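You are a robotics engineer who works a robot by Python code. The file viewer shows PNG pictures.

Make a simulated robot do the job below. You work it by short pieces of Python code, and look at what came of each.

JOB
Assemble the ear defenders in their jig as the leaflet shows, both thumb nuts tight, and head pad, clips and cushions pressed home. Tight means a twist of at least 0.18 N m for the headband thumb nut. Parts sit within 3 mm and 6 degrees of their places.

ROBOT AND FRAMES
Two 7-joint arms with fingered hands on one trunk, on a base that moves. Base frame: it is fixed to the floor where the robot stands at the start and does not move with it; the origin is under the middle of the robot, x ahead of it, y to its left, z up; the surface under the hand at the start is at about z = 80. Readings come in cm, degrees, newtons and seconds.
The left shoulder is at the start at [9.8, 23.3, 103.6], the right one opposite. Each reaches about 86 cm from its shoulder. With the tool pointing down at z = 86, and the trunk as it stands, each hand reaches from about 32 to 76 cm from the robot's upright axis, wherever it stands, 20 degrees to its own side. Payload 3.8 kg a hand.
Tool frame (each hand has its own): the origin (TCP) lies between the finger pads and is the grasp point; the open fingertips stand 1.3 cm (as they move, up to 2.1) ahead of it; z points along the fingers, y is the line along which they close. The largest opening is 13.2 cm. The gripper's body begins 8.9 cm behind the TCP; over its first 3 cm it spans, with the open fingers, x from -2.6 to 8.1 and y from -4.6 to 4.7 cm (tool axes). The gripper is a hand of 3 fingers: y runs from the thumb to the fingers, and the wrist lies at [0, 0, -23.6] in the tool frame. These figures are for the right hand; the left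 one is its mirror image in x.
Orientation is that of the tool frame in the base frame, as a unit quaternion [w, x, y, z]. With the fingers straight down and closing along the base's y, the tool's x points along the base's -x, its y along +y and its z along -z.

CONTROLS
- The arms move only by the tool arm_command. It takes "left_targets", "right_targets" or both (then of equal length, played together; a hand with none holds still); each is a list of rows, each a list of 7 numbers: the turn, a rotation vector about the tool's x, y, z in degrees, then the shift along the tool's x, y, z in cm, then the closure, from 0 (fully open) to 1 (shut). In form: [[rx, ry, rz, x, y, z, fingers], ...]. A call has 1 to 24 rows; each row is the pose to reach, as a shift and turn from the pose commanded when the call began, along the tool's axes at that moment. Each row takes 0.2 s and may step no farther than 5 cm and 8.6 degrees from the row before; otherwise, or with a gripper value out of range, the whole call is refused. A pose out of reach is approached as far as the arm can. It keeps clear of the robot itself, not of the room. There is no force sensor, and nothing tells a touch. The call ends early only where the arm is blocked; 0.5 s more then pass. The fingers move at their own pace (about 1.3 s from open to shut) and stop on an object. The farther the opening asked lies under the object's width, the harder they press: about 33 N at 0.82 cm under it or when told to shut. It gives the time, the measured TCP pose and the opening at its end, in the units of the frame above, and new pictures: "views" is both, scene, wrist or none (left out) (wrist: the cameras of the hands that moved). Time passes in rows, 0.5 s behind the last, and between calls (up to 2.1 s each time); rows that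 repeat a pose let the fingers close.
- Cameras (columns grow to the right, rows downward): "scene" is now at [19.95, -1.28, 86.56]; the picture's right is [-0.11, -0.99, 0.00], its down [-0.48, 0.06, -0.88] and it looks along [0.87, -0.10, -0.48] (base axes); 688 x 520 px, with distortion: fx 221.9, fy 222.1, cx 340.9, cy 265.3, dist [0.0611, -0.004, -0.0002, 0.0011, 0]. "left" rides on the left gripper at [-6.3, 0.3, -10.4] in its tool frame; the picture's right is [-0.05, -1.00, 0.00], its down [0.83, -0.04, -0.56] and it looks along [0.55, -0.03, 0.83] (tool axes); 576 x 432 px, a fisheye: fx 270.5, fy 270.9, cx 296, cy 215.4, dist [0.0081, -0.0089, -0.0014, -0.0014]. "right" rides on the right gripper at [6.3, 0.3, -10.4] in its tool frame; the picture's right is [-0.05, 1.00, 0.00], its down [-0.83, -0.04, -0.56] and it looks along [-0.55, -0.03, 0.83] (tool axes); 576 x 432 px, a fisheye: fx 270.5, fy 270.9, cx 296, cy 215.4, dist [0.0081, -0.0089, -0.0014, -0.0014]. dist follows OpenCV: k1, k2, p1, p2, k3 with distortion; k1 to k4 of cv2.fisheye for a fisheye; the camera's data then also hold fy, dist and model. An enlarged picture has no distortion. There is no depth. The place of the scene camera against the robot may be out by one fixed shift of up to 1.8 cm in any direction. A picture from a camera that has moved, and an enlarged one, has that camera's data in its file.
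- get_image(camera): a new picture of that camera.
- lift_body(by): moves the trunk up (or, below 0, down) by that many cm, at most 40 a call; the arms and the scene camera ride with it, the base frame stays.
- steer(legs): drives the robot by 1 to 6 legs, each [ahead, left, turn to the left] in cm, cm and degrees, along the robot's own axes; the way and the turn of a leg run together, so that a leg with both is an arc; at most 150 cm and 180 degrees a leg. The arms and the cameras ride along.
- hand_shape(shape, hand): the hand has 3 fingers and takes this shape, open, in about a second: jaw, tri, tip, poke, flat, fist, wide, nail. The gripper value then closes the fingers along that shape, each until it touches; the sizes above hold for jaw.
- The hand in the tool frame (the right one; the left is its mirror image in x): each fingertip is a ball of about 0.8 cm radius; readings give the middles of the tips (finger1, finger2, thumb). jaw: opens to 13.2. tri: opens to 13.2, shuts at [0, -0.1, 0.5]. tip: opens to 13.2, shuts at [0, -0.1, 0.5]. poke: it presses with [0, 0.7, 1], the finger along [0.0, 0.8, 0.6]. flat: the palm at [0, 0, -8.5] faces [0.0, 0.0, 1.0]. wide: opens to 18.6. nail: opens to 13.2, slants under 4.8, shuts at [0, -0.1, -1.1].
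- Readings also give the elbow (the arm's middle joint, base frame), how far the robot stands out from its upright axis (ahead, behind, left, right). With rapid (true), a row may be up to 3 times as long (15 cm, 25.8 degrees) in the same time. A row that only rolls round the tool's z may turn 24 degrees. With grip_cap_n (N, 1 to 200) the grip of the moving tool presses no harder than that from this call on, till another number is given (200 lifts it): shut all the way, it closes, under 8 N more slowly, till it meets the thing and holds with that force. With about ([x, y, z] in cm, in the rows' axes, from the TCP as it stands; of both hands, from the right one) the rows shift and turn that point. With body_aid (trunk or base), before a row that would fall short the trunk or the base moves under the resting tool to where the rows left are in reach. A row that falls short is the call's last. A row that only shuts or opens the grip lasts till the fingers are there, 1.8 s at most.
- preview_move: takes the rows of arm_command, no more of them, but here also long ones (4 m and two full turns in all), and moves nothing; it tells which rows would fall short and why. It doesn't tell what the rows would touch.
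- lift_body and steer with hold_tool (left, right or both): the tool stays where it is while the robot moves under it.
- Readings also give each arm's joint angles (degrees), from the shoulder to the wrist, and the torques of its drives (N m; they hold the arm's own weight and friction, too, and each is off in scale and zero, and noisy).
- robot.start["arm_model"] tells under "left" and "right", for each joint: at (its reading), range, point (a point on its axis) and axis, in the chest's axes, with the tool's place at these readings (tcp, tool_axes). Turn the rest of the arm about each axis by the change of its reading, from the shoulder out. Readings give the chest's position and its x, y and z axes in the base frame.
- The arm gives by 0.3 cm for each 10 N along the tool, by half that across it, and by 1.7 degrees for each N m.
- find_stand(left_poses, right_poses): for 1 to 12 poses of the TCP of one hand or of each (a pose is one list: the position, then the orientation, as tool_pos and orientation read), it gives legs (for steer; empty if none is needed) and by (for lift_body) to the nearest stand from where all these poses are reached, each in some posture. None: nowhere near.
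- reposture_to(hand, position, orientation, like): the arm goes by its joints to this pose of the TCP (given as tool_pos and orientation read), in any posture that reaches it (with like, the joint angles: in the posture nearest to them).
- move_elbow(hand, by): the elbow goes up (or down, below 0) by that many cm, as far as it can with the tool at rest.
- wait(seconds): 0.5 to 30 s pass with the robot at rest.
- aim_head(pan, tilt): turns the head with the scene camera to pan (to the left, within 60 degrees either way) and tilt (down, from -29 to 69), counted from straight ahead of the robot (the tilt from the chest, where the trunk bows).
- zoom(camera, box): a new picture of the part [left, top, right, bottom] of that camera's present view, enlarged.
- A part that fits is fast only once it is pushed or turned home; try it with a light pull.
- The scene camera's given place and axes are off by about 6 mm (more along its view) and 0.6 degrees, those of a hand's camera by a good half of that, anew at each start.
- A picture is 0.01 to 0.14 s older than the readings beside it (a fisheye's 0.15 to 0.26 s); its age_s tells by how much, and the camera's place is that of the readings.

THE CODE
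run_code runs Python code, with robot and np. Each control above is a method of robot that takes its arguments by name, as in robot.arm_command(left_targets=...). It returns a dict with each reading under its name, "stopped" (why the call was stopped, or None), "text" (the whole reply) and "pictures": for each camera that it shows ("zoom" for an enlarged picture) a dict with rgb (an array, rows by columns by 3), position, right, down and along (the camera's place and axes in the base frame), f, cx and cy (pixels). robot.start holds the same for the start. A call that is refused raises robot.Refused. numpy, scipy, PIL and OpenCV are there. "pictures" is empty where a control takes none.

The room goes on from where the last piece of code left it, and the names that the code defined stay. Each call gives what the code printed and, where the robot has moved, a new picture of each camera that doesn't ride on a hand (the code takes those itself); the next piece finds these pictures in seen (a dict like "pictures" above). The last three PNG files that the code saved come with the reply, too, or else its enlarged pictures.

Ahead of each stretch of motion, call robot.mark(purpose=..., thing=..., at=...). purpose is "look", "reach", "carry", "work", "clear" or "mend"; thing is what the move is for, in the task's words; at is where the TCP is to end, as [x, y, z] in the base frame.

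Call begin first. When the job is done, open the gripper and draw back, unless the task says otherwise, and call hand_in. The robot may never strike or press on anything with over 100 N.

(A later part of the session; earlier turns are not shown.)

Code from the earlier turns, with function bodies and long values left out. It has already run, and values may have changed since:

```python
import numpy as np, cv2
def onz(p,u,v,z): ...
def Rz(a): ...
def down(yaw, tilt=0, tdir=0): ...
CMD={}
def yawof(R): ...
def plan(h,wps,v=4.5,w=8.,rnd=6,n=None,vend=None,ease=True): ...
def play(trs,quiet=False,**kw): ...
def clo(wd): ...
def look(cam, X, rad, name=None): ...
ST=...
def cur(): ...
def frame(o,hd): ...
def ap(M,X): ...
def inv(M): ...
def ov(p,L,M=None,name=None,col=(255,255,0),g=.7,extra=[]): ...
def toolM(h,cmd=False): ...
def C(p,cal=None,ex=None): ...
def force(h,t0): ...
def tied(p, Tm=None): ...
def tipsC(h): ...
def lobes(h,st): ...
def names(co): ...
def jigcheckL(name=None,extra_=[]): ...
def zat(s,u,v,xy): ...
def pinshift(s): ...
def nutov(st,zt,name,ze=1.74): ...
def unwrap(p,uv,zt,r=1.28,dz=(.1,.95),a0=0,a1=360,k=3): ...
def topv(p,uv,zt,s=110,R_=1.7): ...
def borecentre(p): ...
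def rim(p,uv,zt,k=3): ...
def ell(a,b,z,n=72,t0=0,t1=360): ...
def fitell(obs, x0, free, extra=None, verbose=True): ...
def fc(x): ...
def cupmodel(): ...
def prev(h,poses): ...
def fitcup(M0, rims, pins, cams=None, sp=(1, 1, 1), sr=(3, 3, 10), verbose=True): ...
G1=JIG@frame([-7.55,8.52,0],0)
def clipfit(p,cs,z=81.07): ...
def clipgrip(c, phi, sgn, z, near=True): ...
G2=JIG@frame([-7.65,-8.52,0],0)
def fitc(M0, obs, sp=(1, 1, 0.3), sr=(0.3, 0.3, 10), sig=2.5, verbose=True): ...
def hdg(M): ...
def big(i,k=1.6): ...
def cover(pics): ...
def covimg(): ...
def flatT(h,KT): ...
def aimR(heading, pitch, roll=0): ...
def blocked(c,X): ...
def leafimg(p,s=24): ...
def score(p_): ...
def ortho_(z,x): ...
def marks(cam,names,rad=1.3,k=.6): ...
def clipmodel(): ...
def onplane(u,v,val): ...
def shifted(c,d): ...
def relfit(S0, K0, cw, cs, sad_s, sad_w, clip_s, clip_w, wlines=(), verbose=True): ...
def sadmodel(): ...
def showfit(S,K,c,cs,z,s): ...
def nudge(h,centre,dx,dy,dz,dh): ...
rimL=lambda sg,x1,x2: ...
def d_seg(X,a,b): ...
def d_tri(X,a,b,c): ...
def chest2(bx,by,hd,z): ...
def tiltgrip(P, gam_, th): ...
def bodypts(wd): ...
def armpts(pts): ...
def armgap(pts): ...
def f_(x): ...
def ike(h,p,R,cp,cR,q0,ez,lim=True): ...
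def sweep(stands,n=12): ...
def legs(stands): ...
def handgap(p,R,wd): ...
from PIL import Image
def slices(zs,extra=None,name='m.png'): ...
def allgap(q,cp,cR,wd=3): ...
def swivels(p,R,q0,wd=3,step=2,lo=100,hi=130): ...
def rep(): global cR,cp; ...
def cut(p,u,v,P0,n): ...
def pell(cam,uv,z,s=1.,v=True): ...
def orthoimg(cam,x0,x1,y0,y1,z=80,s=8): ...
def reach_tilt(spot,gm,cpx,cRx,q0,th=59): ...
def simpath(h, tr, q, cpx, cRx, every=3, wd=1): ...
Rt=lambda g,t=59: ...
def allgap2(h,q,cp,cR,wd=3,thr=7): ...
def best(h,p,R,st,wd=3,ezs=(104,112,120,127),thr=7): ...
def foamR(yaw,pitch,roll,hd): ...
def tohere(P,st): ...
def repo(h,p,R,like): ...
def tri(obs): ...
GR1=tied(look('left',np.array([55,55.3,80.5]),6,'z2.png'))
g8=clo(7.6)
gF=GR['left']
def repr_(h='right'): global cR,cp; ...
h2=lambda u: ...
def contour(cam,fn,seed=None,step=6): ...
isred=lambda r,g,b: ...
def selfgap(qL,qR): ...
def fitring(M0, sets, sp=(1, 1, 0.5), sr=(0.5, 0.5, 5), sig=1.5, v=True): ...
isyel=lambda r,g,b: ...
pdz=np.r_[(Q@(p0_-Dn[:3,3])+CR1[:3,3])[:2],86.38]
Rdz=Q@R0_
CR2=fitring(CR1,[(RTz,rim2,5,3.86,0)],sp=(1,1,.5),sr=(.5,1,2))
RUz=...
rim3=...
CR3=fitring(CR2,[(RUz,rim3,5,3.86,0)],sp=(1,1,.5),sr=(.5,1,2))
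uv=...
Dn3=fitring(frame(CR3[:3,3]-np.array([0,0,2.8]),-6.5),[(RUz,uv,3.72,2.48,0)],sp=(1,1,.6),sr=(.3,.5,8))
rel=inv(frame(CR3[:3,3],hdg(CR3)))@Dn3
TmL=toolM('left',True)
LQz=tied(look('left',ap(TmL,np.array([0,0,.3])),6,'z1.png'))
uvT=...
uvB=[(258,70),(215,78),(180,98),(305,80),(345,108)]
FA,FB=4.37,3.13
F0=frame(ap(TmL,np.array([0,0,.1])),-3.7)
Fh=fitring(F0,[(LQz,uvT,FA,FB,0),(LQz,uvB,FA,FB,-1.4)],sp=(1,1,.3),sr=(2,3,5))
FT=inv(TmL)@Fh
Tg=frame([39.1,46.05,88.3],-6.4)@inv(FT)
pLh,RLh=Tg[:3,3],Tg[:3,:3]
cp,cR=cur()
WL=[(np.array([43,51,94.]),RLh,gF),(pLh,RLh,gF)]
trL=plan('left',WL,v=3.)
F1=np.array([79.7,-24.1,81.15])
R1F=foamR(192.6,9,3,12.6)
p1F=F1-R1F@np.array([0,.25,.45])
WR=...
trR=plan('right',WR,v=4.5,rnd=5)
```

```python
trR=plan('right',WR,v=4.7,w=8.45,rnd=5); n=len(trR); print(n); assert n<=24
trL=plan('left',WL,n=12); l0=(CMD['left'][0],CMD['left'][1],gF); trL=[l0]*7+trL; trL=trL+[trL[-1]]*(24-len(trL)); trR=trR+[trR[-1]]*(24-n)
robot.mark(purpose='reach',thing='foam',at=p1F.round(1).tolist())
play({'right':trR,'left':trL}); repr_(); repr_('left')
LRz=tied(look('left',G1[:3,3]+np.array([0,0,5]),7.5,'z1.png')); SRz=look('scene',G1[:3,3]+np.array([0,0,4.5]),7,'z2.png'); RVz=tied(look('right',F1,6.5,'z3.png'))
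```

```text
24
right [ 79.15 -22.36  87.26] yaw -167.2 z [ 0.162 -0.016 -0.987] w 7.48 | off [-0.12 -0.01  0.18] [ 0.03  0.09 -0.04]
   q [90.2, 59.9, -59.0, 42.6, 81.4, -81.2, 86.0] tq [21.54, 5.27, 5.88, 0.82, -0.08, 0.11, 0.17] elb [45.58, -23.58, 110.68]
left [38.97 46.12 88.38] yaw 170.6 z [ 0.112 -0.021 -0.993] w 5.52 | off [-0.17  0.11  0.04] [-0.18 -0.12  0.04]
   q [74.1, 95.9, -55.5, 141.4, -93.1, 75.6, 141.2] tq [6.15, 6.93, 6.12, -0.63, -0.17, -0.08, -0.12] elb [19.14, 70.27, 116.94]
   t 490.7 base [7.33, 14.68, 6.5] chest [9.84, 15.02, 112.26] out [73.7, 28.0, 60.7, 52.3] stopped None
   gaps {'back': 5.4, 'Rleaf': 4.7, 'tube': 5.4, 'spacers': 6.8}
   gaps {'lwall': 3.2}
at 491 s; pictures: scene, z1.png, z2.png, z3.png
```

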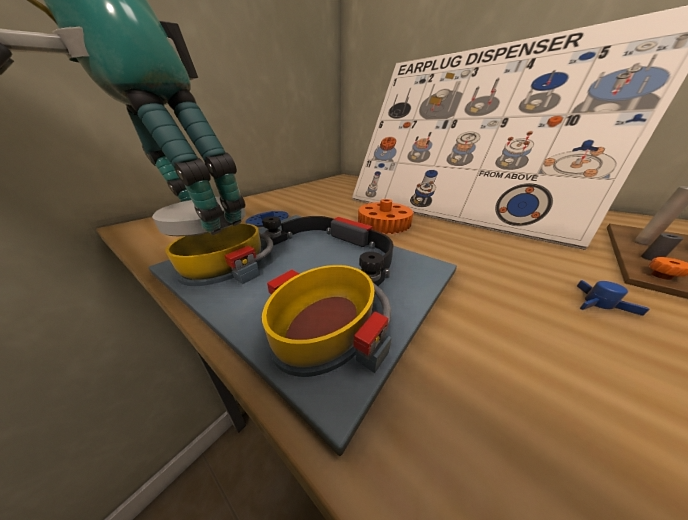

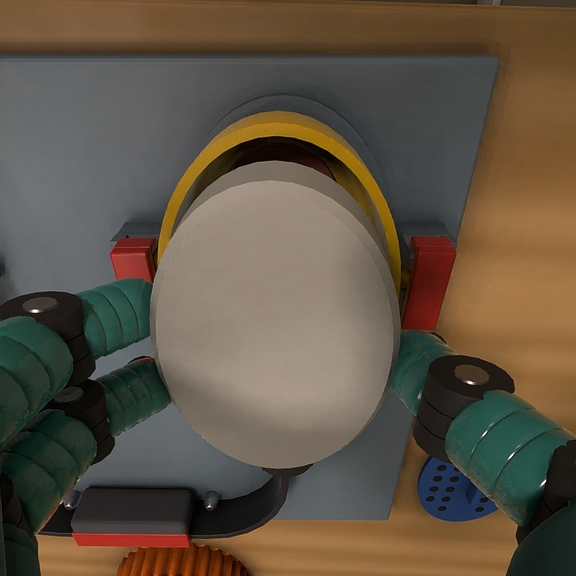

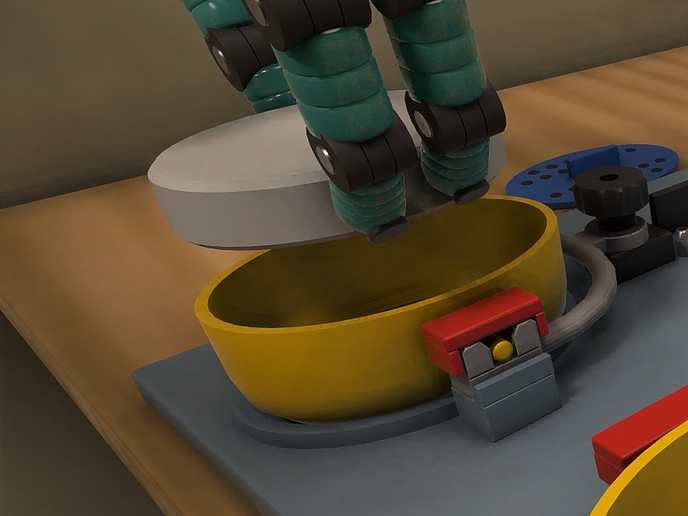

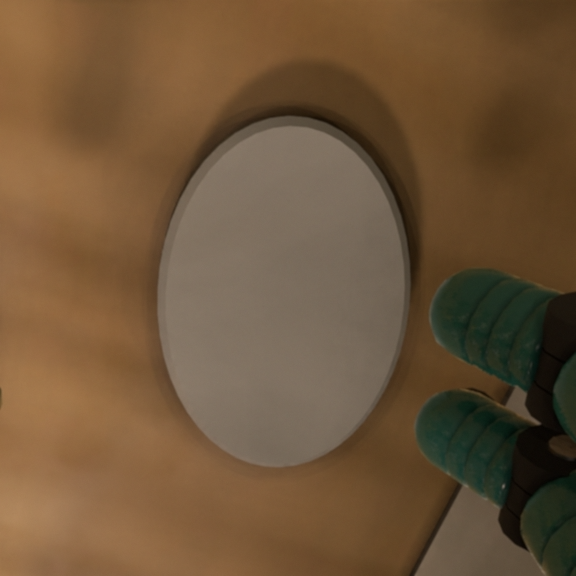

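```python
rimU=[(158,262),(163,228),(176,190),(197,155),(225,128),(255,114),(280,111),(305,115),(335,131),(365,163),(388,205),(399,250),(401,280)]
a,b=onz(LRz,5,56,81),onz(LRz,495,57,81); hj=np.degrees(np.arctan2(*(b-a)[1::-1]))-90; print('jig heading',hj)
CLL=fitring(frame([39.1,46.05,84.55],hj),[(LRz,rimU,5,3.86,0)],sp=(1,1,.2),sr=(.3,.3,.5))
uvT=[(275,180),(235,188),(195,214),(165,258),(151,310),(158,370),(185,420),(228,456),(275,468),(320,460),(362,428),(390,380),(400,325),(393,270),(368,225),(335,196),(305,184)]; uvB=[(275,160),(240,166),(210,183),(310,166),(340,184)]
TmL=toolM('left',True); Fh=fitring(TmL@FT,[(LRz,uvT,FA,FB,0),(LRz,uvB,FA,FB,-1.4)],sp=(1,1,.2),sr=(2,2,5)); rel=inv(CLL)@Fh; print('wrist: foam bottom in cup',ap(rel,np.array([0,0,-1.4])).round(2),round(hdg(rel),1))
Sc=C(SRz); rS=[(195,308),(205,285),(240,258),(558,222),(545,203),(500,196),(215,327),(270,336),(340,329),(410,312),(530,262)]
CS=fitring(CLL,[(Sc,rS,5,3.86,0)],sp=(1,1,1),sr=(.5,.5,1)); 
FS=fitring(CS@rel,[(Sc,[(148,177),(160,155),(200,131),(170,190),(230,193),(300,186)],FA,FB,0),(Sc,[(172,232),(200,245),(250,249),(310,243),(350,235),(505,165)],FA,FB,-1.4)],sp=(.3,.3,.3),sr=(2,2,2)); r2=inv(CS)@FS; print('scene: foam bottom in cup',ap(r2,np.array([0,0,-1.4])).round(2),round(hdg(r2),1))
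Image.fromarray(ov(Sc,[ell(FA,FB,0),ell(FA,FB,-1.4)],CS@rel,col=(0,255,255),extra=[(ap(CS,ell(5,3.86,0)),(255,255,0))])).resize((1032,780)).save('z2.png')
uv1=[(290,116),(245,127),(205,162),(175,215),(158,290),(163,360),(190,420),(230,457),(275,467),(320,456),(365,420),(398,360),(411,290),(403,225),(375,165),(335,127)]
F1h=fitring(frame([79.7,-24.1,81.35],12.6),[(RVz,uv1,FA,FB,0)],sp=(1,1,.3),sr=(.3,.3,5))
```

```text
jig heading -6.6821264741916195
ring [39.29 46.04 84.17] hd -6.7 tilt [ 0.  -0.1] +- [0.03 0.03 0.17 0.3  0.31 0.49] rms 2.2
ring [39.08 46.08 88.31] hd -7.2 tilt [-2.1 -0.1] +- [0.02 0.03 0.05 1.5  0.55 1.18] rms 0.7
wrist: foam bottom in cup [-0.21 -0.03  2.74] -0.5
ring [39.18 45.95 84.63] hd -6.7 tilt [0.6 0.1] +- [0.05 0.18 0.08 0.46 0.32 0.97] rms 0.9
ring [38.76 45.85 88.41] hd -5.3 tilt [ 4.7 -0.8] +- [0.06 0.26 0.11 0.63 0.9  2.46] rms 0.9
scene: foam bottom in cup [-0.39 -0.05  2.39] 1.4
ring [ 79.71 -24.53  81.27] hd 9.8 tilt [-0. -0.] +- [0.02 0.02 0.06 0.3  0.3  0.74] rms 0.9
at 491 s; pictures: z2.png
```

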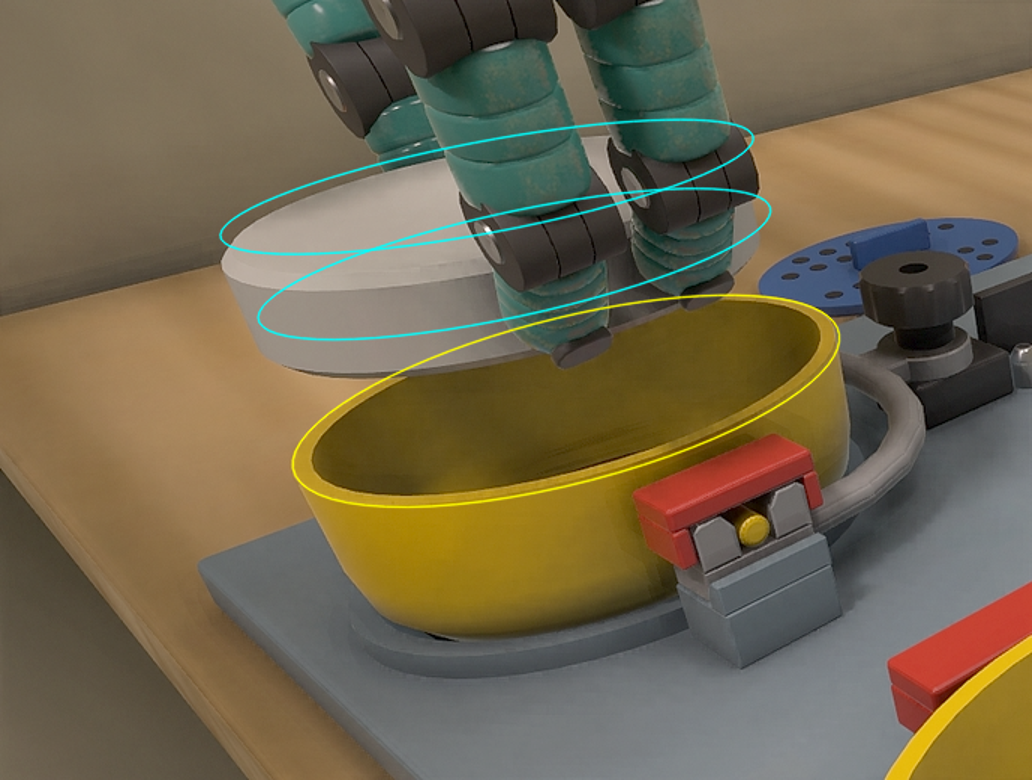

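```python
pLz,RLz=nudge('left',Fh[:3,3],.27,.04,-2.15,0.)
robot.mark(purpose='carry',thing='foam',at=pLz.round(1).tolist())
R1F=foamR(180+10.5,8,2.5,10.5); c1=np.array([79.71,-24.53,81.0]); p1F=c1-R1F@np.array([0,.27,.45]); print(p1F,best('right',p1F,R1F,cur(),7.6,ezs=(108,)))
prev('right',[(p1F+np.array([0,0,2]),R1F,g8),(p1F,R1F,g8)])
tqL=ST['left_joint torques']; tqR=ST['right_joint torques']
trL=plan('left',[(pLz,RLz,gF)],n=6); trR=plan('right',[(p1F+np.array([0,.2,2.2]),R1F,g8),(p1F+np.array([0,0,.1]),R1F,g8)],n=6,rnd=1.5)
play({'left':trL+[trL[-1]]*2,'right':trR+[trR[-1]]*2}); force('left',tqL); force('right',tqR); repr_()
LSz=tied(look('left',G1[:3,3]+np.array([0,0,4.5]),6.5,'z1.png')); SSz=look('scene',G1[:3,3]+np.array([0,0,3.8]),6,'z2.png'); RWz=tied(look('right',c1,6.5,'z3.png'))
```

```text
[ 79.59572181 -24.25707467  81.43341926] (1.8, [88.0, 52.0, -57.0, 26.0, 80.0, -76.0, 78.0], [47.0, -20.0, 108.0], {'back': 4.4, 'Rleaf': 1.8, 'tube': 4.9})
every row is in reach
right fingertips at the last pose, as now bent (base frame): [[81.6, -28.5, 81.4], [79.2, -28.9, 81.1], [78.7, -19.6, 80.9]]
left [39.39 45.94 86.36] yaw 170.5 z [ 0.11  -0.025 -0.994] w 5.59 | off [-0.02 -0.08  0.17] [-0.4   0.02 -0.09]
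   q [73.4, 94.0, -59.7, 140.3, -97.5, 73.4, 141.8] tq [5.98, 6.45, 5.96, -0.53, -0.46, 0.16, -0.1] elb [19.79, 70.17, 116.26]
right [ 79.39 -24.23  81.57] yaw -169.4 z [ 0.146 -0.017 -0.989] w 7.49 | off [-0.21  0.03  0.04] [ 0.05 -0.06 -0.08]
   q [87.6, 53.3, -58.3, 28.7, 80.9, -76.2, 79.4] tq [21.72, 6.23, 4.38, 1.6, 0.05, 0.19, 0.1] elb [46.32, -20.9, 108.09]
   t 492.3 base [7.33, 14.68, 6.5] chest [9.75, 14.98, 112.5] out [74.0, 28.0, 60.6, 54.1] stopped None
   push on the world ~ [ 1.  1. -1.] N; dtq [-0.17 -0.48 -0.16  0.1  -0.29  0.24  0.02]
   push on the world ~ [ 0.  0. -1.] N; dtq [ 0.18  0.96 -1.5   0.78  0.13  0.08 -0.07]
   gaps {'back': 4.8, 'Rleaf': 1.8, 'tube': 4.6}
at 492 s; pictures: scene, z1.png, z2.png, z3.png
```

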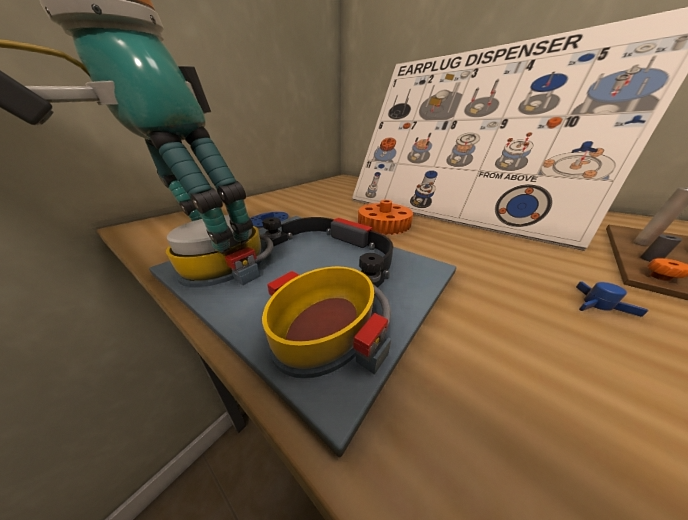

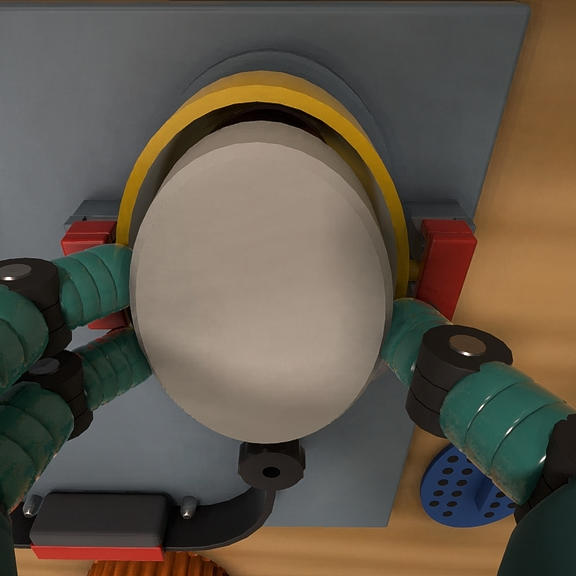

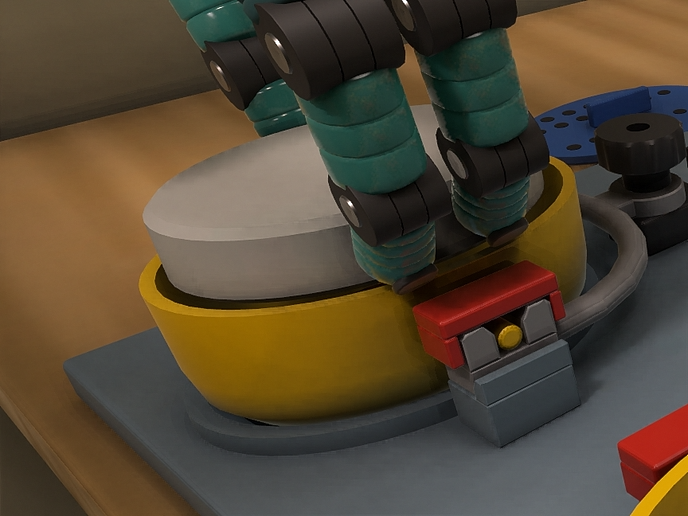

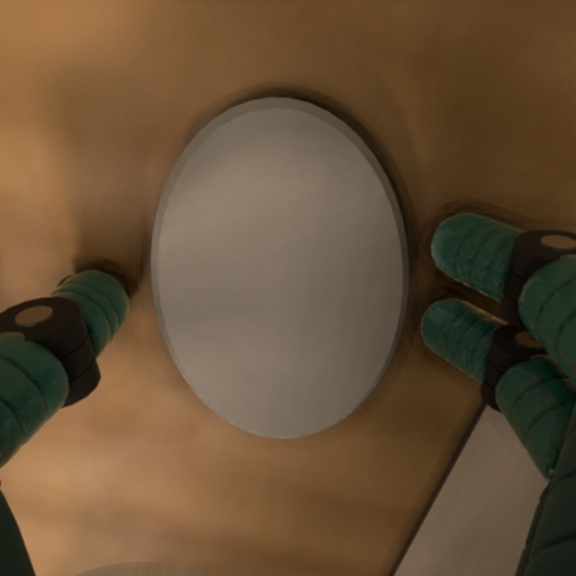

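```python
rimU=[(116,240),(121,200),(136,160),(162,122),(198,94),(235,85),(262,84),(295,90),(335,112),(372,155),(397,210),(408,260),(409,292)]
rimU=[(116,240),(121,200),(136,160),(162,122),(200,95),(235,86),(262,84),(295,90),(335,112),(372,155),(397,210),(408,260),(409,292)]; rimI=[(130,215),(145,172),(175,132),(215,108),(262,101),(305,110),(345,140),(378,190),(394,240)]
CL4=fitring(frame([39.27,46.04,84.5],-6.7),[(LSz,rimU,5,3.86,0),(LSz,rimI,4.7,3.56,0)],sp=(1,1,.15),sr=(.3,.3,.5))
uvT=[(262,140),(222,147),(180,172),(146,218),(130,280),(138,340),(165,392),(210,430),(262,443),(310,433),(352,400),(382,350),(392,290),(383,232),(357,185),(325,157),(295,144)]; uvB=[(265,120),(228,126),(195,146),(305,129),(335,150)]
TmL=toolM('left',True); Fh=fitring(TmL@FT,[(LSz,uvT,FA,FB,0),(LSz,uvB,FA,FB,-1.4)],sp=(1,1,.2),sr=(1,2,5)); rel=inv(CL4)@Fh; bt=ap(rel,np.array([0,0,-1.4])); print('wrist: foam bottom in cup',bt.round(2),round(hdg(rel),1))
Sc=C(SSz); rS=[(138,285),(143,268),(155,252),(150,306),(195,317),(260,316),(330,303),(400,284),(545,215),(572,185),(572,168),(555,155)]
CS=fitring(CS,[(Sc,rS,5,3.86,0)],sp=(1,1,1),sr=(.5,.5,1)); 
FS=fitring(CS@rel,[(Sc,[(142,218),(155,195),(195,165),(165,235),(230,240),(320,232)],FA,FB,0),(Sc,[(168,283),(190,296),(240,299),(300,295),(350,286),(544,190)],FA,FB,-1.4)],sp=(.3,.1,.3),sr=(2,2,2)); r2=inv(CS)@FS; print('scene: foam bottom in cup',ap(r2,np.array([0,0,-1.4])).round(2),round(hdg(r2),1))
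Image.fromarray(ov(LSz,[ell(FA,FB,0),ell(FA,FB,-1.4)],Fh,col=(0,255,255),extra=[(ap(CL4,ell(5,3.86,0)),(255,255,0)),(ap(CL4,ell(4.7,3.56,0)),(255,255,0))])).resize((864,864)).save('z1.png')
```

```text
ring [39.38 45.97 84.42] hd -6.1 tilt [ 0.1 -0.1] +- [0.02 0.02 0.09 0.35 0.31 0.82] rms 2.0
ring [39.35 46.04 86.12] hd -8.8 tilt [-0.3 -0.8] +- [0.02 0.02 0.04 0.87 0.52 0.82] rms 0.6
wrist: foam bottom in cup [-0.02  0.06  0.29] -2.7
ring [39.19 46.09 84.68] hd -6.5 tilt [-0.7 -1. ] +- [0.05 0.13 0.06 0.54 0.36 1.02] rms 1.0
ring [39.18 46.16 86.05] hd -7.4 tilt [2.3 2. ] +- [0.03 0.09 0.07 0.72 1.12 1.99] rms 1.3
scene: foam bottom in cup [-0.02  0.11 -0.03] -0.9
at 492 s; pictures: z1.png
```

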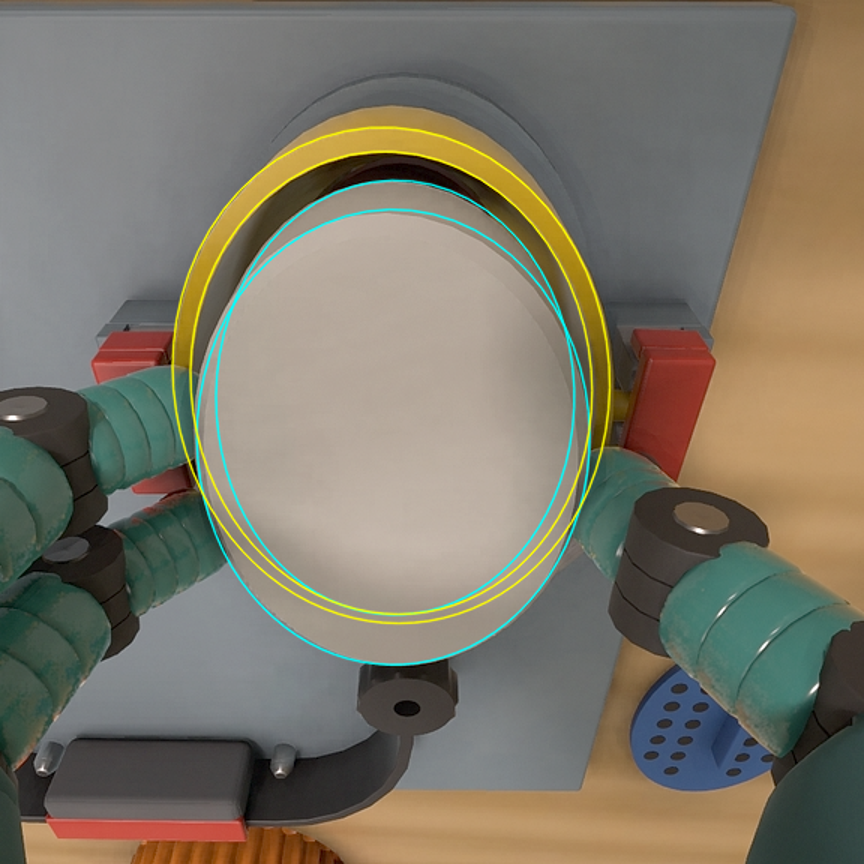

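```python
play({'left':[(CMD['left'][0],CMD['left'][1],clo(7.0))],'right':[(CMD['right'][0],CMD['right'][1],gF)]},grip_cap_n=7); print(ST['right_fingertips'])
LTz=tied(look('left',G1[:3,3]+np.array([0,0,3]),6,'z1.png')); STz2=look('scene',G1[:3,3]+np.array([0,0,3.5]),6,'z2.png'); RXz=tied(look('right',c1,6.5,'z3.png'))
```

```text
left [39.41 45.99 86.33] yaw 170.6 z [ 0.11  -0.023 -0.994] w 6.94 | off [-0.   -0.03  0.14] [-0.29  0.01  0.03]
   q [73.4, 94.0, -59.7, 140.4, -97.8, 73.5, 142.0] tq [6.63, 6.58, 6.49, 0.09, -0.14, -0.07, -0.14] elb [19.88, 70.37, 116.39]
right [ 79.43 -24.23  81.59] yaw -169.3 z [ 0.148 -0.018 -0.989] w 5.61 | off [-0.17  0.03  0.06] [-0.07 -0.18  0.02]
   q [87.7, 53.4, -58.3, 28.8, 80.9, -76.1, 79.5] tq [21.29, 6.09, 4.42, 1.31, 0.03, 0.14, 0.12] elb [46.44, -20.9, 108.32]
   t 493.5 base [7.33, 14.68, 6.5] chest [9.77, 14.98, 112.5] out [74.0, 28.0, 60.6, 53.8] stopped None
[[1.19, 3.57, 0.53], [-1.25, 3.6, 0.54], [-0.01, -3.68, 0.4]]
at 494 s; pictures: scene, z1.png, z2.png, z3.png
```

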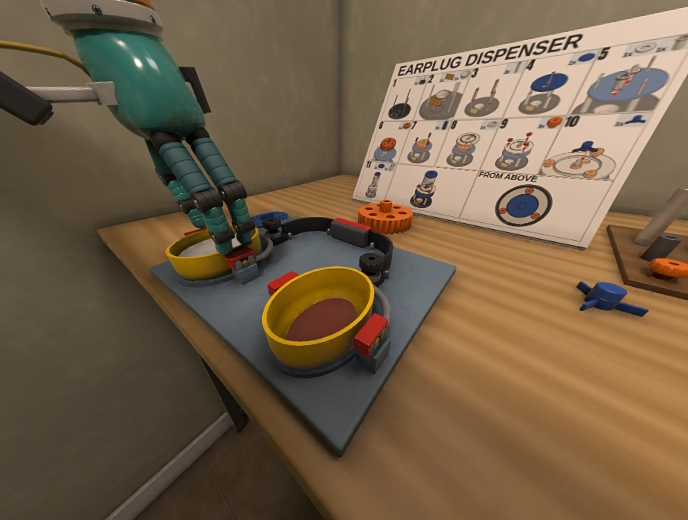

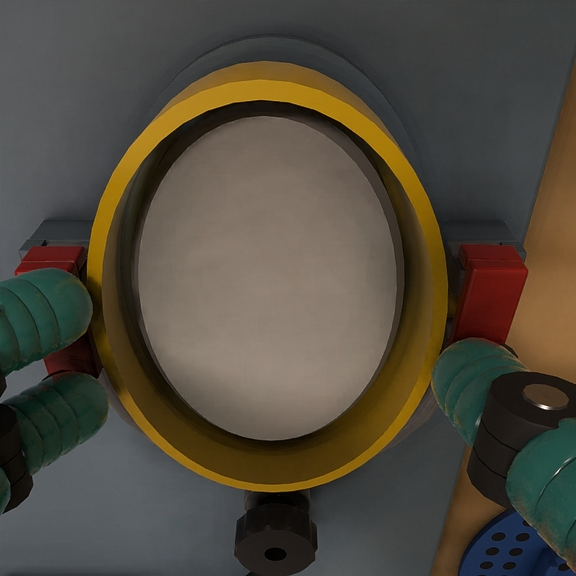

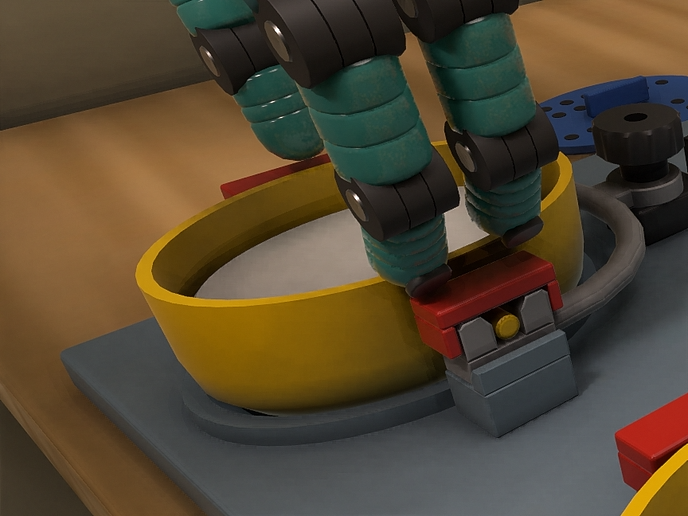

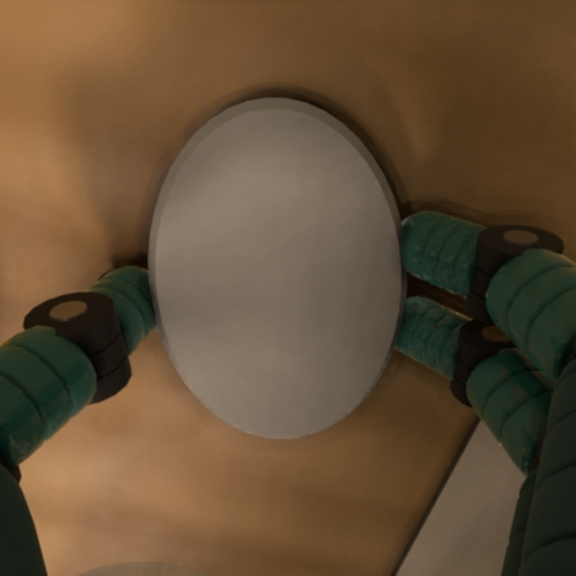

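```python
rimU=[(87,290),(92,235),(110,180),(142,130),(185,96),(230,82),(268,80),(310,88),(360,113),(405,160),(436,220),(448,285),(444,335),(415,420),(375,460),(325,484),(272,492),(220,483),(170,460),(132,425)]
CL5=fitring(CL4,[(LTz,rimU,5,3.86,0)],sp=(1,1,.3),sr=(.3,.5,2))
uvT=[(268,116),(225,123),(185,150),(153,200),(138,265),(144,325),(168,382),(212,425),(268,440),(315,430),(360,392),(389,335),(397,275),(386,210),(355,160),(315,127)]
Fc=fitring(frame(CL5[:3,3]-np.array([0,0,1.3]),-7),[(LTz,uvT,FA-.17,FB-.17,0)],sp=(1,1,.6),sr=(1,2,8)); rel=inv(frame(CL5[:3,3],hdg(CL5)))@Fc; print(rel[:3,3].round(2),round(hdg(rel),1))
Sc=C(STz2); CS=fitring(CS,[(Sc,[(135,275),(150,245),(200,211),(260,186),(320,167),(147,297),(190,307),(260,305),(330,293),(390,278),(545,200),(571,172),(562,155)],5,3.86,0)],sp=(1,1,1),sr=(.5,.5,1))
FS=fitring(CS@rel,[(Sc,[(195,294),(215,272),(260,245),(310,224),(345,211)],FA-.17,FB-.17,0)],sp=(.05,.05,.5),sr=(.5,.5,.5)); print((inv(CS)@FS)[:3,3].round(2))
GL=tied(look('left',np.array([55,55.3,80.5]),6,'z1.png'))
```

```text
ring [39.41 46.04 84.75] hd -5.0 tilt [ 0.  -1.4] +- [0.02 0.02 0.06 0.3  0.61 0.98] rms 1.8
ring [39.38 46.   83.69] hd -8.1 tilt [-0.   0.2] +- [0.02 0.02 0.06 1.   0.71 0.89] rms 0.5
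[-0.03 -0.05 -1.06] -3.0
ring [39.21 46.25 84.57] hd -6.7 tilt [-0.4  0.2] +- [0.05 0.17 0.07 0.33 0.39 1.  ] rms 1.5
ring [39.18 46.19 83.53] hd -9.7 tilt [-0.  0.] +- [0.04 0.05 0.04 0.49 0.44 0.5 ] rms 0.4
[-0.03 -0.05 -1.04]
at 494 s; pictures: z1.png
```

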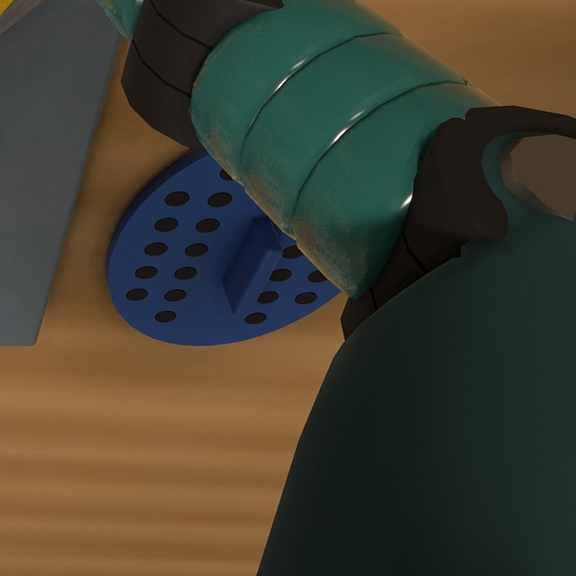

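```python
TmR=toolM('right',True); uv1=[(275,96),(230,108),(190,142),(162,195),(148,265),(155,330),(180,385),(225,427),(280,439),(325,428),(368,390),(398,335),(408,270),(400,205),(372,150),(325,107)]
F1h=fitring(frame([79.7,-24.5,81.4],10),[(RXz,uv1,FA,FB,0)],sp=(1,1,.3),sr=(.3,.3,5)); FTR=inv(TmR)@F1h; print(FTR[:3,3].round(2))
Tg=frame([37.29,29.18,88.3],-6.4+180)@inv(FTR); pRh,RRh=Tg[:3,3],Tg[:3,:3]; print(pRh,RRh[:,2],yawof(RRh))
def spin(R,a): return Rz(a)@R
dy=(yawof(RRh)-yawof(R1F))%360; print(dy); p1=CMD['right'][0]
WR=[(p1+np.array([0,.1,1.5]),R1F,gF),(p1+np.array([-.3,1.5,6]),R1F,gF),(np.array([77.5,-18.5,94.]),R1F,gF),(np.array([66,-8,99.]),spin(R1F,dy*.22),gF),(np.array([50,12,96.]),spin(R1F,dy*.65),gF),(pRh+np.array([1,-1.5,3]),RRh,gF),(pRh,RRh,gF)]
trR=plan('right',WR,v=4.5,w=8.2,rnd=4); print(len(trR)); cp,cR=cur(); qR=simpath('right',trR,np.array(ST['right_joint angles']),cp,cR,every=2,wd=6)
g1=pell(GR1,[(135,300),(150,190),(190,85),(250,10),(400,20),(406,100),(392,200),(355,300),(300,385),(250,425),(205,437),(165,420),(140,370)],80.3)
pG=np.array([g1[0],g1[1],85.5]); RG1=down(180+g1[5])
WL=[(CMD['left'][0]+np.array([.5,.3,3.5]),CMD['left'][1],clo(6)),(pG+np.array([-3,-1.5,4]),RG1,clo(2.4)),(pG,RG1,clo(2.4))]; trL=plan('left',WL,v=3.); qL=simpath('left',trL,np.array(ST['left_joint angles']),cp,cR,every=3,wd=4); print(selfgap(qL,qR))
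```

```text
ring [ 79.74 -24.44  81.47] hd 7.0 tilt [-0. -0.] +- [0.02 0.02 0.04 0.3  0.3  0.7 ] rms 0.8
[0.1  0.2  0.09]
[37.39122922 28.96872447 88.36163966] [-0.13598455  0.05014419 -0.98944114] -2.7485329653680663
166.57662239959689
26
[ 80. -24.  84.] [ 90.  54. -58.  30.  81. -78.  80.] elb [ 46. -21. 109.] err 0.0 {'back': 4.5, 'Rleaf': 2.4, 'tube': 5.2}
[ 78. -20.  91.] [ 93.  61. -58.  48.  81. -87.  92.] elb [ 45. -24. 113.] err 0.0 {'back': 6.3, 'Rleaf': 5.1, 'spacers': 6.7}
[ 74. -16.  95.] [ 93.  68. -56.  68.  84. -92.  96.] elb [ 43. -27. 114.] err 0.0 {'tube': 4.9, 'spacers': 6.4}
[ 69. -11.  98.] [ 92.  73. -54.  85.  89. -94.  93.] elb [ 42. -29. 115.] err 0.0 {'tube': 5.0}
[65. -6. 99.] [ 92.  74. -52.  96.  92. -95.  88.] elb [ 41. -29. 115.] err 0.0 {}
[61. -2. 98.] [ 92.  72. -51. 104.  94. -94.  81.] elb [ 42. -28. 115.] err 0.0 {}
[57.  3. 97.] [ 92.  68. -52. 109.  95. -94.  74.] elb [ 43. -27. 114.] err 0.0 {}
[54.  7. 97.] [ 93.  62. -52. 113.  96. -94.  67.] elb [ 45. -24. 113.] err 0.0 {}
[50. 12. 96.] [ 95.  55. -54. 116.  95. -95.  60.] elb [ 47. -20. 112.] err 0.0 {}
[47. 16. 95.] [ 97.  47. -56. 115.  95. -95.  52.] elb [ 48. -16. 111.] err 0.0 {}
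[44. 20. 93.] [ 99.  38. -59. 113.  93. -95.  42.] elb [ 49. -11. 111.] err 0.0 {}
[41. 25. 92.] [101.  29. -62. 110.  92. -95.  31.] elb [ 49.  -6. 110.] err 0.0 {}
[38. 28. 90.] [101.  21. -66. 105.  90. -94.  24.] elb [ 48.  -2. 109.] err 0.0 {}
[37. 29. 88.] [100.  20. -67. 104.  88. -93.  24.] elb [ 48.  -1. 108.] err 0.0 {}
(55.24, 55.67, 80.3, 4.54, 3.29, -6.3)
[40. 46. 88.] [ 75.  95. -58. 140. -94.  75. 141.] elb [ 19.  70. 117.] err 0.0 {'lwall': 3.2}
[47. 51. 90.] [ 79.  90. -58. 121. -88.  82. 127.] elb [ 22.  69. 116.] err 0.0 {'lwall': 3.6}
[53. 55. 88.] [ 82.  80. -60.  99. -89.  86. 115.] elb [ 27.  68. 113.] err 0.0 {'lwall': 4.7}
[55. 56. 86.] [ 81.  77. -62.  93. -91.  84. 112.] elb [ 28.  67. 112.] err 0.0 {'lwall': 5.2}
16.5
at 494 s; pictures: none, as the robot has not moved
```

```python
robot.mark(purpose='reach',thing='grille',at=[55.2,55.7,81.8])
trL=plan('left',WL,n=10); trR=plan('right',WR[:2],n=6,rnd=1.5); trR=trR+[trR[-1]]*6; trL=trL+[trL[-1]]*2
play({'left':trL,'right':trR}); print(ST['right_fingertips']); repr_(); repr_('left')
TmR=toolM('right',True); RYz=tied(look('right',ap(TmR,np.array([0,.2,.3])),6.5,'z3.png')); LUz=tied(look('left',np.array([55.2,55.7,80.5]),6,'z1.png'))
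```

```text
left [55.24 55.58 85.55] yaw 173.5 z [-0.002  0.004 -1.   ] w 2.36 | off [ 0.   -0.09  0.05] [ 0.24  0.1  -0.24]
   q [82.1, 77.7, -63.0, 93.6, -90.1, 83.9, 112.1] tq [10.92, 8.27, 8.01, -0.21, -0.15, -0.07, -0.1] elb [27.57, 67.33, 112.26]
right [ 79.27 -22.75  87.62] yaw -169.3 z [ 0.15  -0.018 -0.989] w 5.61 | off [-0.03  0.01  0.09] [-0.06 -0.3   0.02]
   q [92.2, 59.4, -61.7, 39.6, 83.4, -81.6, 86.3] tq [21.32, 5.08, 5.55, 0.49, -0.04, 0.18, 0.1] elb [45.92, -23.05, 111.31]
   t 496.1 base [7.33, 14.68, 6.5] chest [9.93, 15.04, 112.33] out [73.9, 28.0, 56.5, 52.3] stopped None
[[1.19, 3.57, 0.53], [-1.25, 3.6, 0.54], [-0.01, -3.68, 0.4]]
   gaps {'back': 5.1, 'Rleaf': 4.4, 'tube': 5.9}
   gaps {'lwall': 5.1}
at 496 s; pictures: scene, z3.png, z1.png
```

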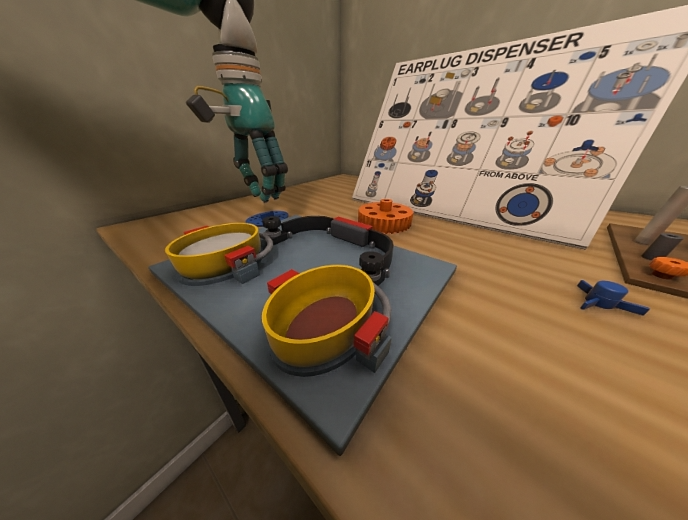

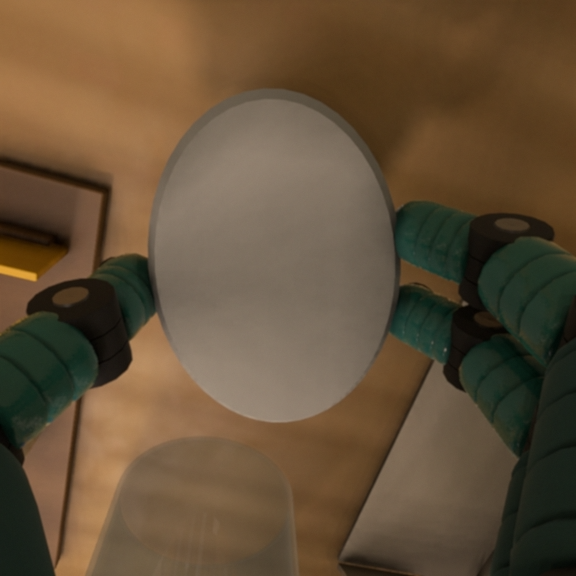

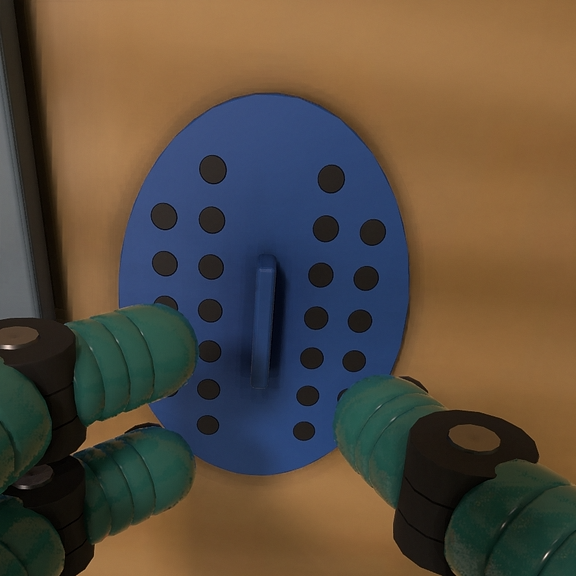

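```python
uvG=[(265,93),(220,101),(175,133),(140,190),(121,255),(119,300),(158,420),(200,463),(255,475),(300,468),(335,448),(398,360),(410,290),(402,215),(372,150),(320,105)]
eg=pell(LUz,uvG,80.3)
A=np.array([onz(LUz,*u,80.3) for u in[(213,169),(212,219),(211,267),(210,310),(209,351),(208,389),(208,425)]]); B=np.array([onz(LUz,*u,80.3) for u in[(331,178),(326,229),(320,274),(316,317),(312,358),(308,396),(303,431)]])
cg=(A+B).mean(0)/2; dd=((A+B)[-1]-(A+B)[0]); hg=np.degrees(np.arctan2(dd[1],dd[0])); print(cg.round(2),hg,np.linalg.norm(dd)/12,np.linalg.norm((A-B).mean(0)))
Gf=frame(cg,hg); print('tab base',ap(inv(Gf),onz(LUz,267,254,80.3)).round(2),'top',[(z,ap(inv(Gf),onz(LUz,267,265,z)).round(2),ap(inv(Gf),onz(LUz,259,392,z)).round(2)) for z in(81.1,81.3,81.5)],'width',ap(inv(Gf),onz(LUz,256,268,81.3)).round(2),ap(inv(Gf),onz(LUz,277,268,81.3)).round(2))
print(np.array(tipsC('left')).round(2))
```

```text
(55.37, 55.58, 80.3, 4.55, 3.3, -8.4)
[55.36 55.58 80.3 ] -7.84291095395342 1.0195056779150324 2.4332008146144397
tab base [-1.39 -0.    0.  ] top [(81.1, array([-1.41,  0.01,  0.8 ]), array([1.59, 0.02, 0.8 ])), (81.3, array([-1.48,  0.01,  1.  ]), array([1.49, 0.02, 1.  ])), (81.5, array([-1.54,  0.01,  1.2 ]), array([1.38, 0.02, 1.2 ]))] width [-1.4  -0.21  1.  ] [-1.43  0.22  1.  ]
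[[53.77 53.84 84.92]
 [56.16 53.61 84.94]
 [55.46 57.86 85.07]]
at 496 s; pictures: none, as the robot has not moved
```

```python
RRh=Rz(-1.7)@RRh; pRh=np.array([37.29,29.18,88.2])-RRh@FTR[:3,3]
WR2=[(np.array([77.5,-18.5,94.]),R1F,gF),(np.array([66,-8,99.]),spin(R1F,dy*.22),gF),(np.array([50,12,96.]),spin(R1F,dy*.65),gF),(pRh+np.array([1,-1.5,3]),RRh,gF),(pRh,RRh,gF)]
trR=plan('right',WR2,v=4.7,w=8.5,rnd=4); n=len(trR); print(n); assert n<=24
RG1=down(180+hg); pG=np.array([cg[0],cg[1],81.72]); g24=clo(2.4); tqL=ST['left_joint torques']
trL=plan('left',[(pG+np.array([0,0,1.3]),RG1,g24),(pG,RG1,g24)],n=7,rnd=1); l0=(CMD['left'][0],CMD['left'][1],g24); trL=[l0]*14+trL; trL=trL+[trL[-1]]*(24-len(trL)); trR=trR+[trR[-1]]*(24-n)
robot.mark(purpose='carry',thing='foam',at=(pRh-np.array([0,0,2.])).round(1).tolist())
play({'right':trR,'left':trL}); force('left',tqL); repr_()
RZz=tied(look('right',G2[:3,3]+np.array([0,0,5]),7.5,'z1.png')); SZz=look('scene',G2[:3,3]+np.array([0,0,4.5]),7,'z2.png'); LVz=tied(look('left',cg+np.array([0,0,.6]),4,'z3.png'))
```

```text
24
right [37.35 29.16 88.31] yaw -4.5 z [-0.138  0.057 -0.989] w 5.62 | off [-0.03  0.19  0.05] [ 0.18  0.18 -0.04]
   q [101.4, 20.0, -68.1, 104.6, 88.7, -91.3, 26.0] tq [17.84, 1.24, 8.69, 1.93, 0.07, 0.21, 0.16] elb [48.43, -0.91, 108.08]
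left [55.27 55.37 81.84] yaw 172.3 z [-0.004  0.002 -1.   ] w 2.33 | off [-0.09 -0.21  0.12] [0.13 0.22 0.16]
   q [79.2, 75.4, -64.1, 92.0, -92.6, 80.4, 110.8] tq [10.35, 8.18, 7.43, 0.34, -0.11, -0.14, -0.19] elb [28.16, 66.73, 110.88]
   t 501.3 base [7.33, 14.68, 6.5] chest [9.93, 15.04, 112.33] out [57.4, 28.0, 56.2, 30.4] stopped None
   push on the world ~ [ 0. -0. -2.] N; dtq [-0.57 -0.09 -0.58  0.55  0.04 -0.07 -0.09]
   gaps {}
at 501 s; pictures: scene, z1.png, z2.png, z3.png
```

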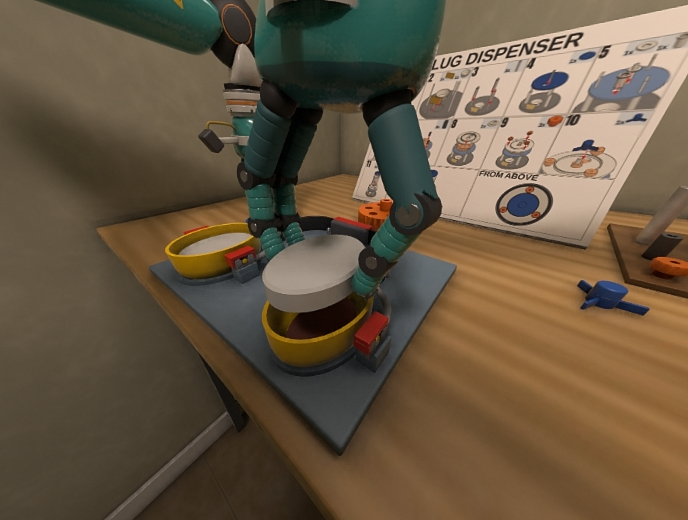

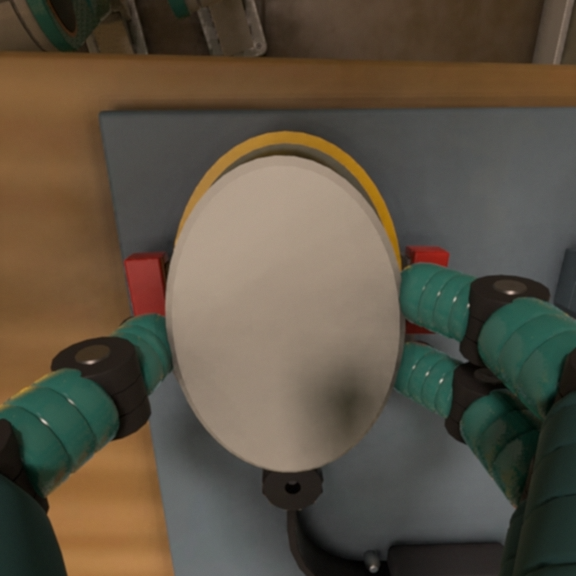

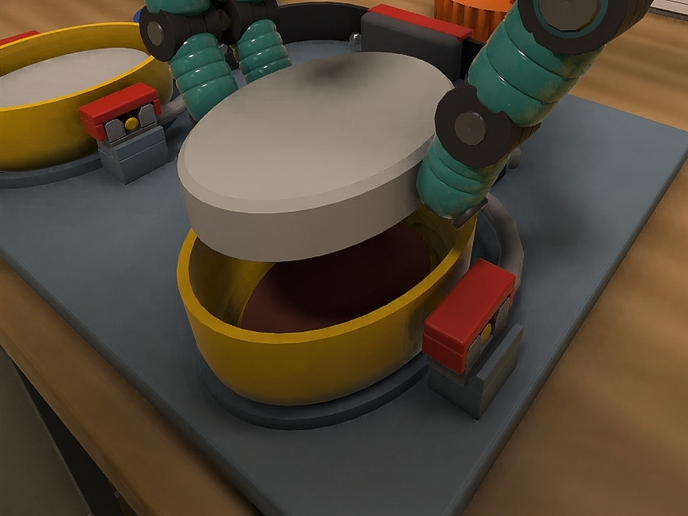

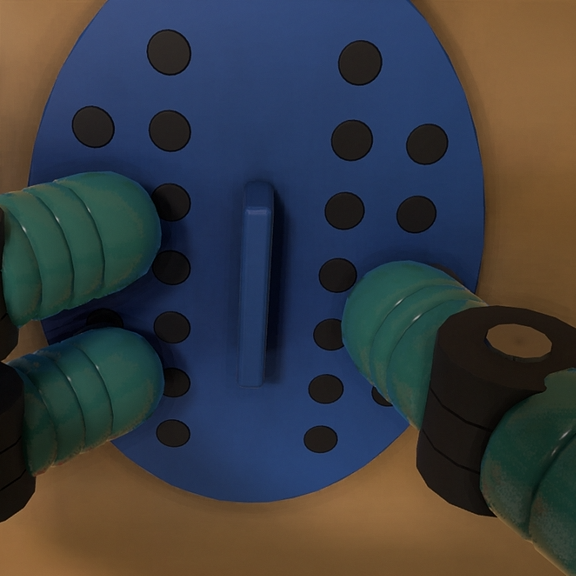

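```python
hl=[(168,52),(169,131),(171,203),(172,268),(172,327),(172,382),(173,433)]; hr=[(360,62),(352,140),(344,211),(337,274),(330,334),(326,389),(320,439)]
HM=[np.array([(i-3)*1.0195,s*1.2166,0]) for s in(-1,1) for i in range(7)]
Gv=fitc(Gf,[(LVz,X_,uv) for X_,uv in zip(HM,hl+hr)],sp=(1,1,.6),sr=(.5,.5,5),sig=1.)
print(ap(inv(Gv),np.array(tipsC('left'))).round(2))
rimU=[(176,240),(184,210),(203,176),(232,148),(262,134),(285,131),(312,135),(345,153),(372,183),(392,220),(402,265)]
a,b=onz(RZz,102,112,81),onz(RZz,570,107,81); hj=np.degrees(np.arctan2(*(b-a)[1::-1]))-90; print('jig heading',hj)
CR4=fitring(frame([37.29,29.18,84.5],hj),[(RZz,rimU,5,3.86,0)],sp=(1,1,.1),sr=(.3,.3,.5))
uvT=[(282,155),(245,162),(208,188),(180,235),(166,300),(172,360),(197,420),(238,460),(288,472),(332,460),(372,425),(398,370),(405,310),(398,255),(372,202),(335,170)]
TmR=toolM('right',True); Fh=fitring(TmR@FTR,[(RZz,uvT,FA,FB,0)],sp=(1,1,.1),sr=(1,1,5)); rel=inv(CR4)@Fh@frame([0,0,0],180); print('wrist: foam bottom in cup',ap(rel,np.array([0,0,-1.4])).round(2),round(hdg(rel),1))
Sc=C(SZz); rS=[(177,275),(181,250),(190,230),(185,303),(215,329),(270,343),(330,337),(390,314),(440,278),(470,240)]
CS2=fitring(CR4,[(Sc,rS,5,3.86,0)],sp=(1,1,1),sr=(.5,.5,1)); 
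FS=fitring(CS2@rel,[(Sc,[(178,165),(190,130),(235,88),(310,57),(380,52),(440,72),(188,196),(240,212),(310,208),(380,186)],FA,FB,0),(Sc,[(197,240),(225,257),(275,262),(340,249),(400,222)],FA,FB,-1.4)],sp=(.3,.3,.3),sr=(2,2,3)); r2=inv(CS2)@FS; print('scene: foam bottom in cup',ap(r2,np.array([0,0,-1.4])).round(2),round(hdg(r2),1))
```

```text
fit [-0.04  0.07 -0.12 -0.26  0.12 -0.21] +- [0.01 0.   0.03 0.34 0.29 0.1 ] res [0.5 0.5 1.  1.  0.3 0.6 0.2 0.5 0.5 0.3 1.2 1.1 0.7 0.2] -> [55.33 55.65 80.18] hd -8.1
[[-1.15 -2.05  1.06]
 [ 1.18 -2.02  0.97]
 [ 0.01  2.13  1.12]]
jig heading -6.584238485569571
ring [37.3  29.3  84.47] hd -6.5 tilt [ 0. -0.] +- [0.02 0.02 0.09 0.3  0.3  0.5 ] rms 0.7
ring [37.26 29.18 88.18] hd 173.8 tilt [-0.  -0.3] +- [0.02 0.02 0.05 1.   0.8  0.88] rms 0.8
wrist: foam bottom in cup [-0.03 -0.12  2.31] 0.3
ring [37.14 29.24 84.49] hd -6.6 tilt [-0.1 -0. ] +- [0.05 0.09 0.14 0.47 0.49 0.97] rms 0.4
ring [36.96 29.26 88.1 ] hd -1.3 tilt [ 0.4 -0.2] +- [0.08 0.09 0.09 0.81 0.65 2.46] rms 1.5
scene: foam bottom in cup [-0.18  0.01  2.21] 5.3
at 501 s; pictures: none, as the robot has not moved
```

```python
pRz,RRz_=nudge('right',Fh[:3,3],.08,.1,-1.95,-.5); tqR=ST['right_joint torques']
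pG2=pG+np.array([-.03,.03,-.08]); 
trR=plan('right',[(pRz,RRz_,gF)],n=5); trL=plan('left',[(pG2,RG1,g24)],n=5)
play({'right':trR+[trR[-1]],'left':trL+[trL[-1]]}); force('right',tqR)
RAz2=tied(look('right',G2[:3,3]+np.array([0,0,4.5]),6.5,'z1.png')); SAz2=look('scene',G2[:3,3]+np.array([0,0,3.8]),6,'z2.png')
```

```text
right [37.42 29.1  86.35] yaw -5.1 z [-0.132  0.052 -0.99 ] w 5.62 | off [-0.05  0.05  0.04] [-0.22 -0.13 -0.1 ]
   q [100.6, 19.7, -70.8, 104.2, 87.1, -89.3, 26.1] tq [18.19, 0.59, 8.53, 1.15, 0.08, 0.14, 0.1] elb [48.54, -0.81, 107.64]
left [55.27 55.36 81.81] yaw 172.3 z [-0.004  0.004 -1.   ] w 2.48 | off [-0.06 -0.25  0.17] [0.24 0.21 0.16]
   q [79.1, 75.3, -64.2, 91.9, -92.6, 80.3, 110.8] tq [10.01, 7.51, 6.86, 0.14, -0.07, 0.03, -0.13] elb [27.97, 66.84, 110.58]
   t 502.6 base [7.33, 14.68, 6.5] chest [9.88, 14.96, 112.33] out [57.4, 28.0, 56.1, 30.4] stopped None
   push on the world ~ [ 0. -0. -0.] N; dtq [ 0.35 -0.65 -0.16 -0.78  0.01 -0.07 -0.06]
at 503 s; pictures: scene, z1.png, z2.png
```

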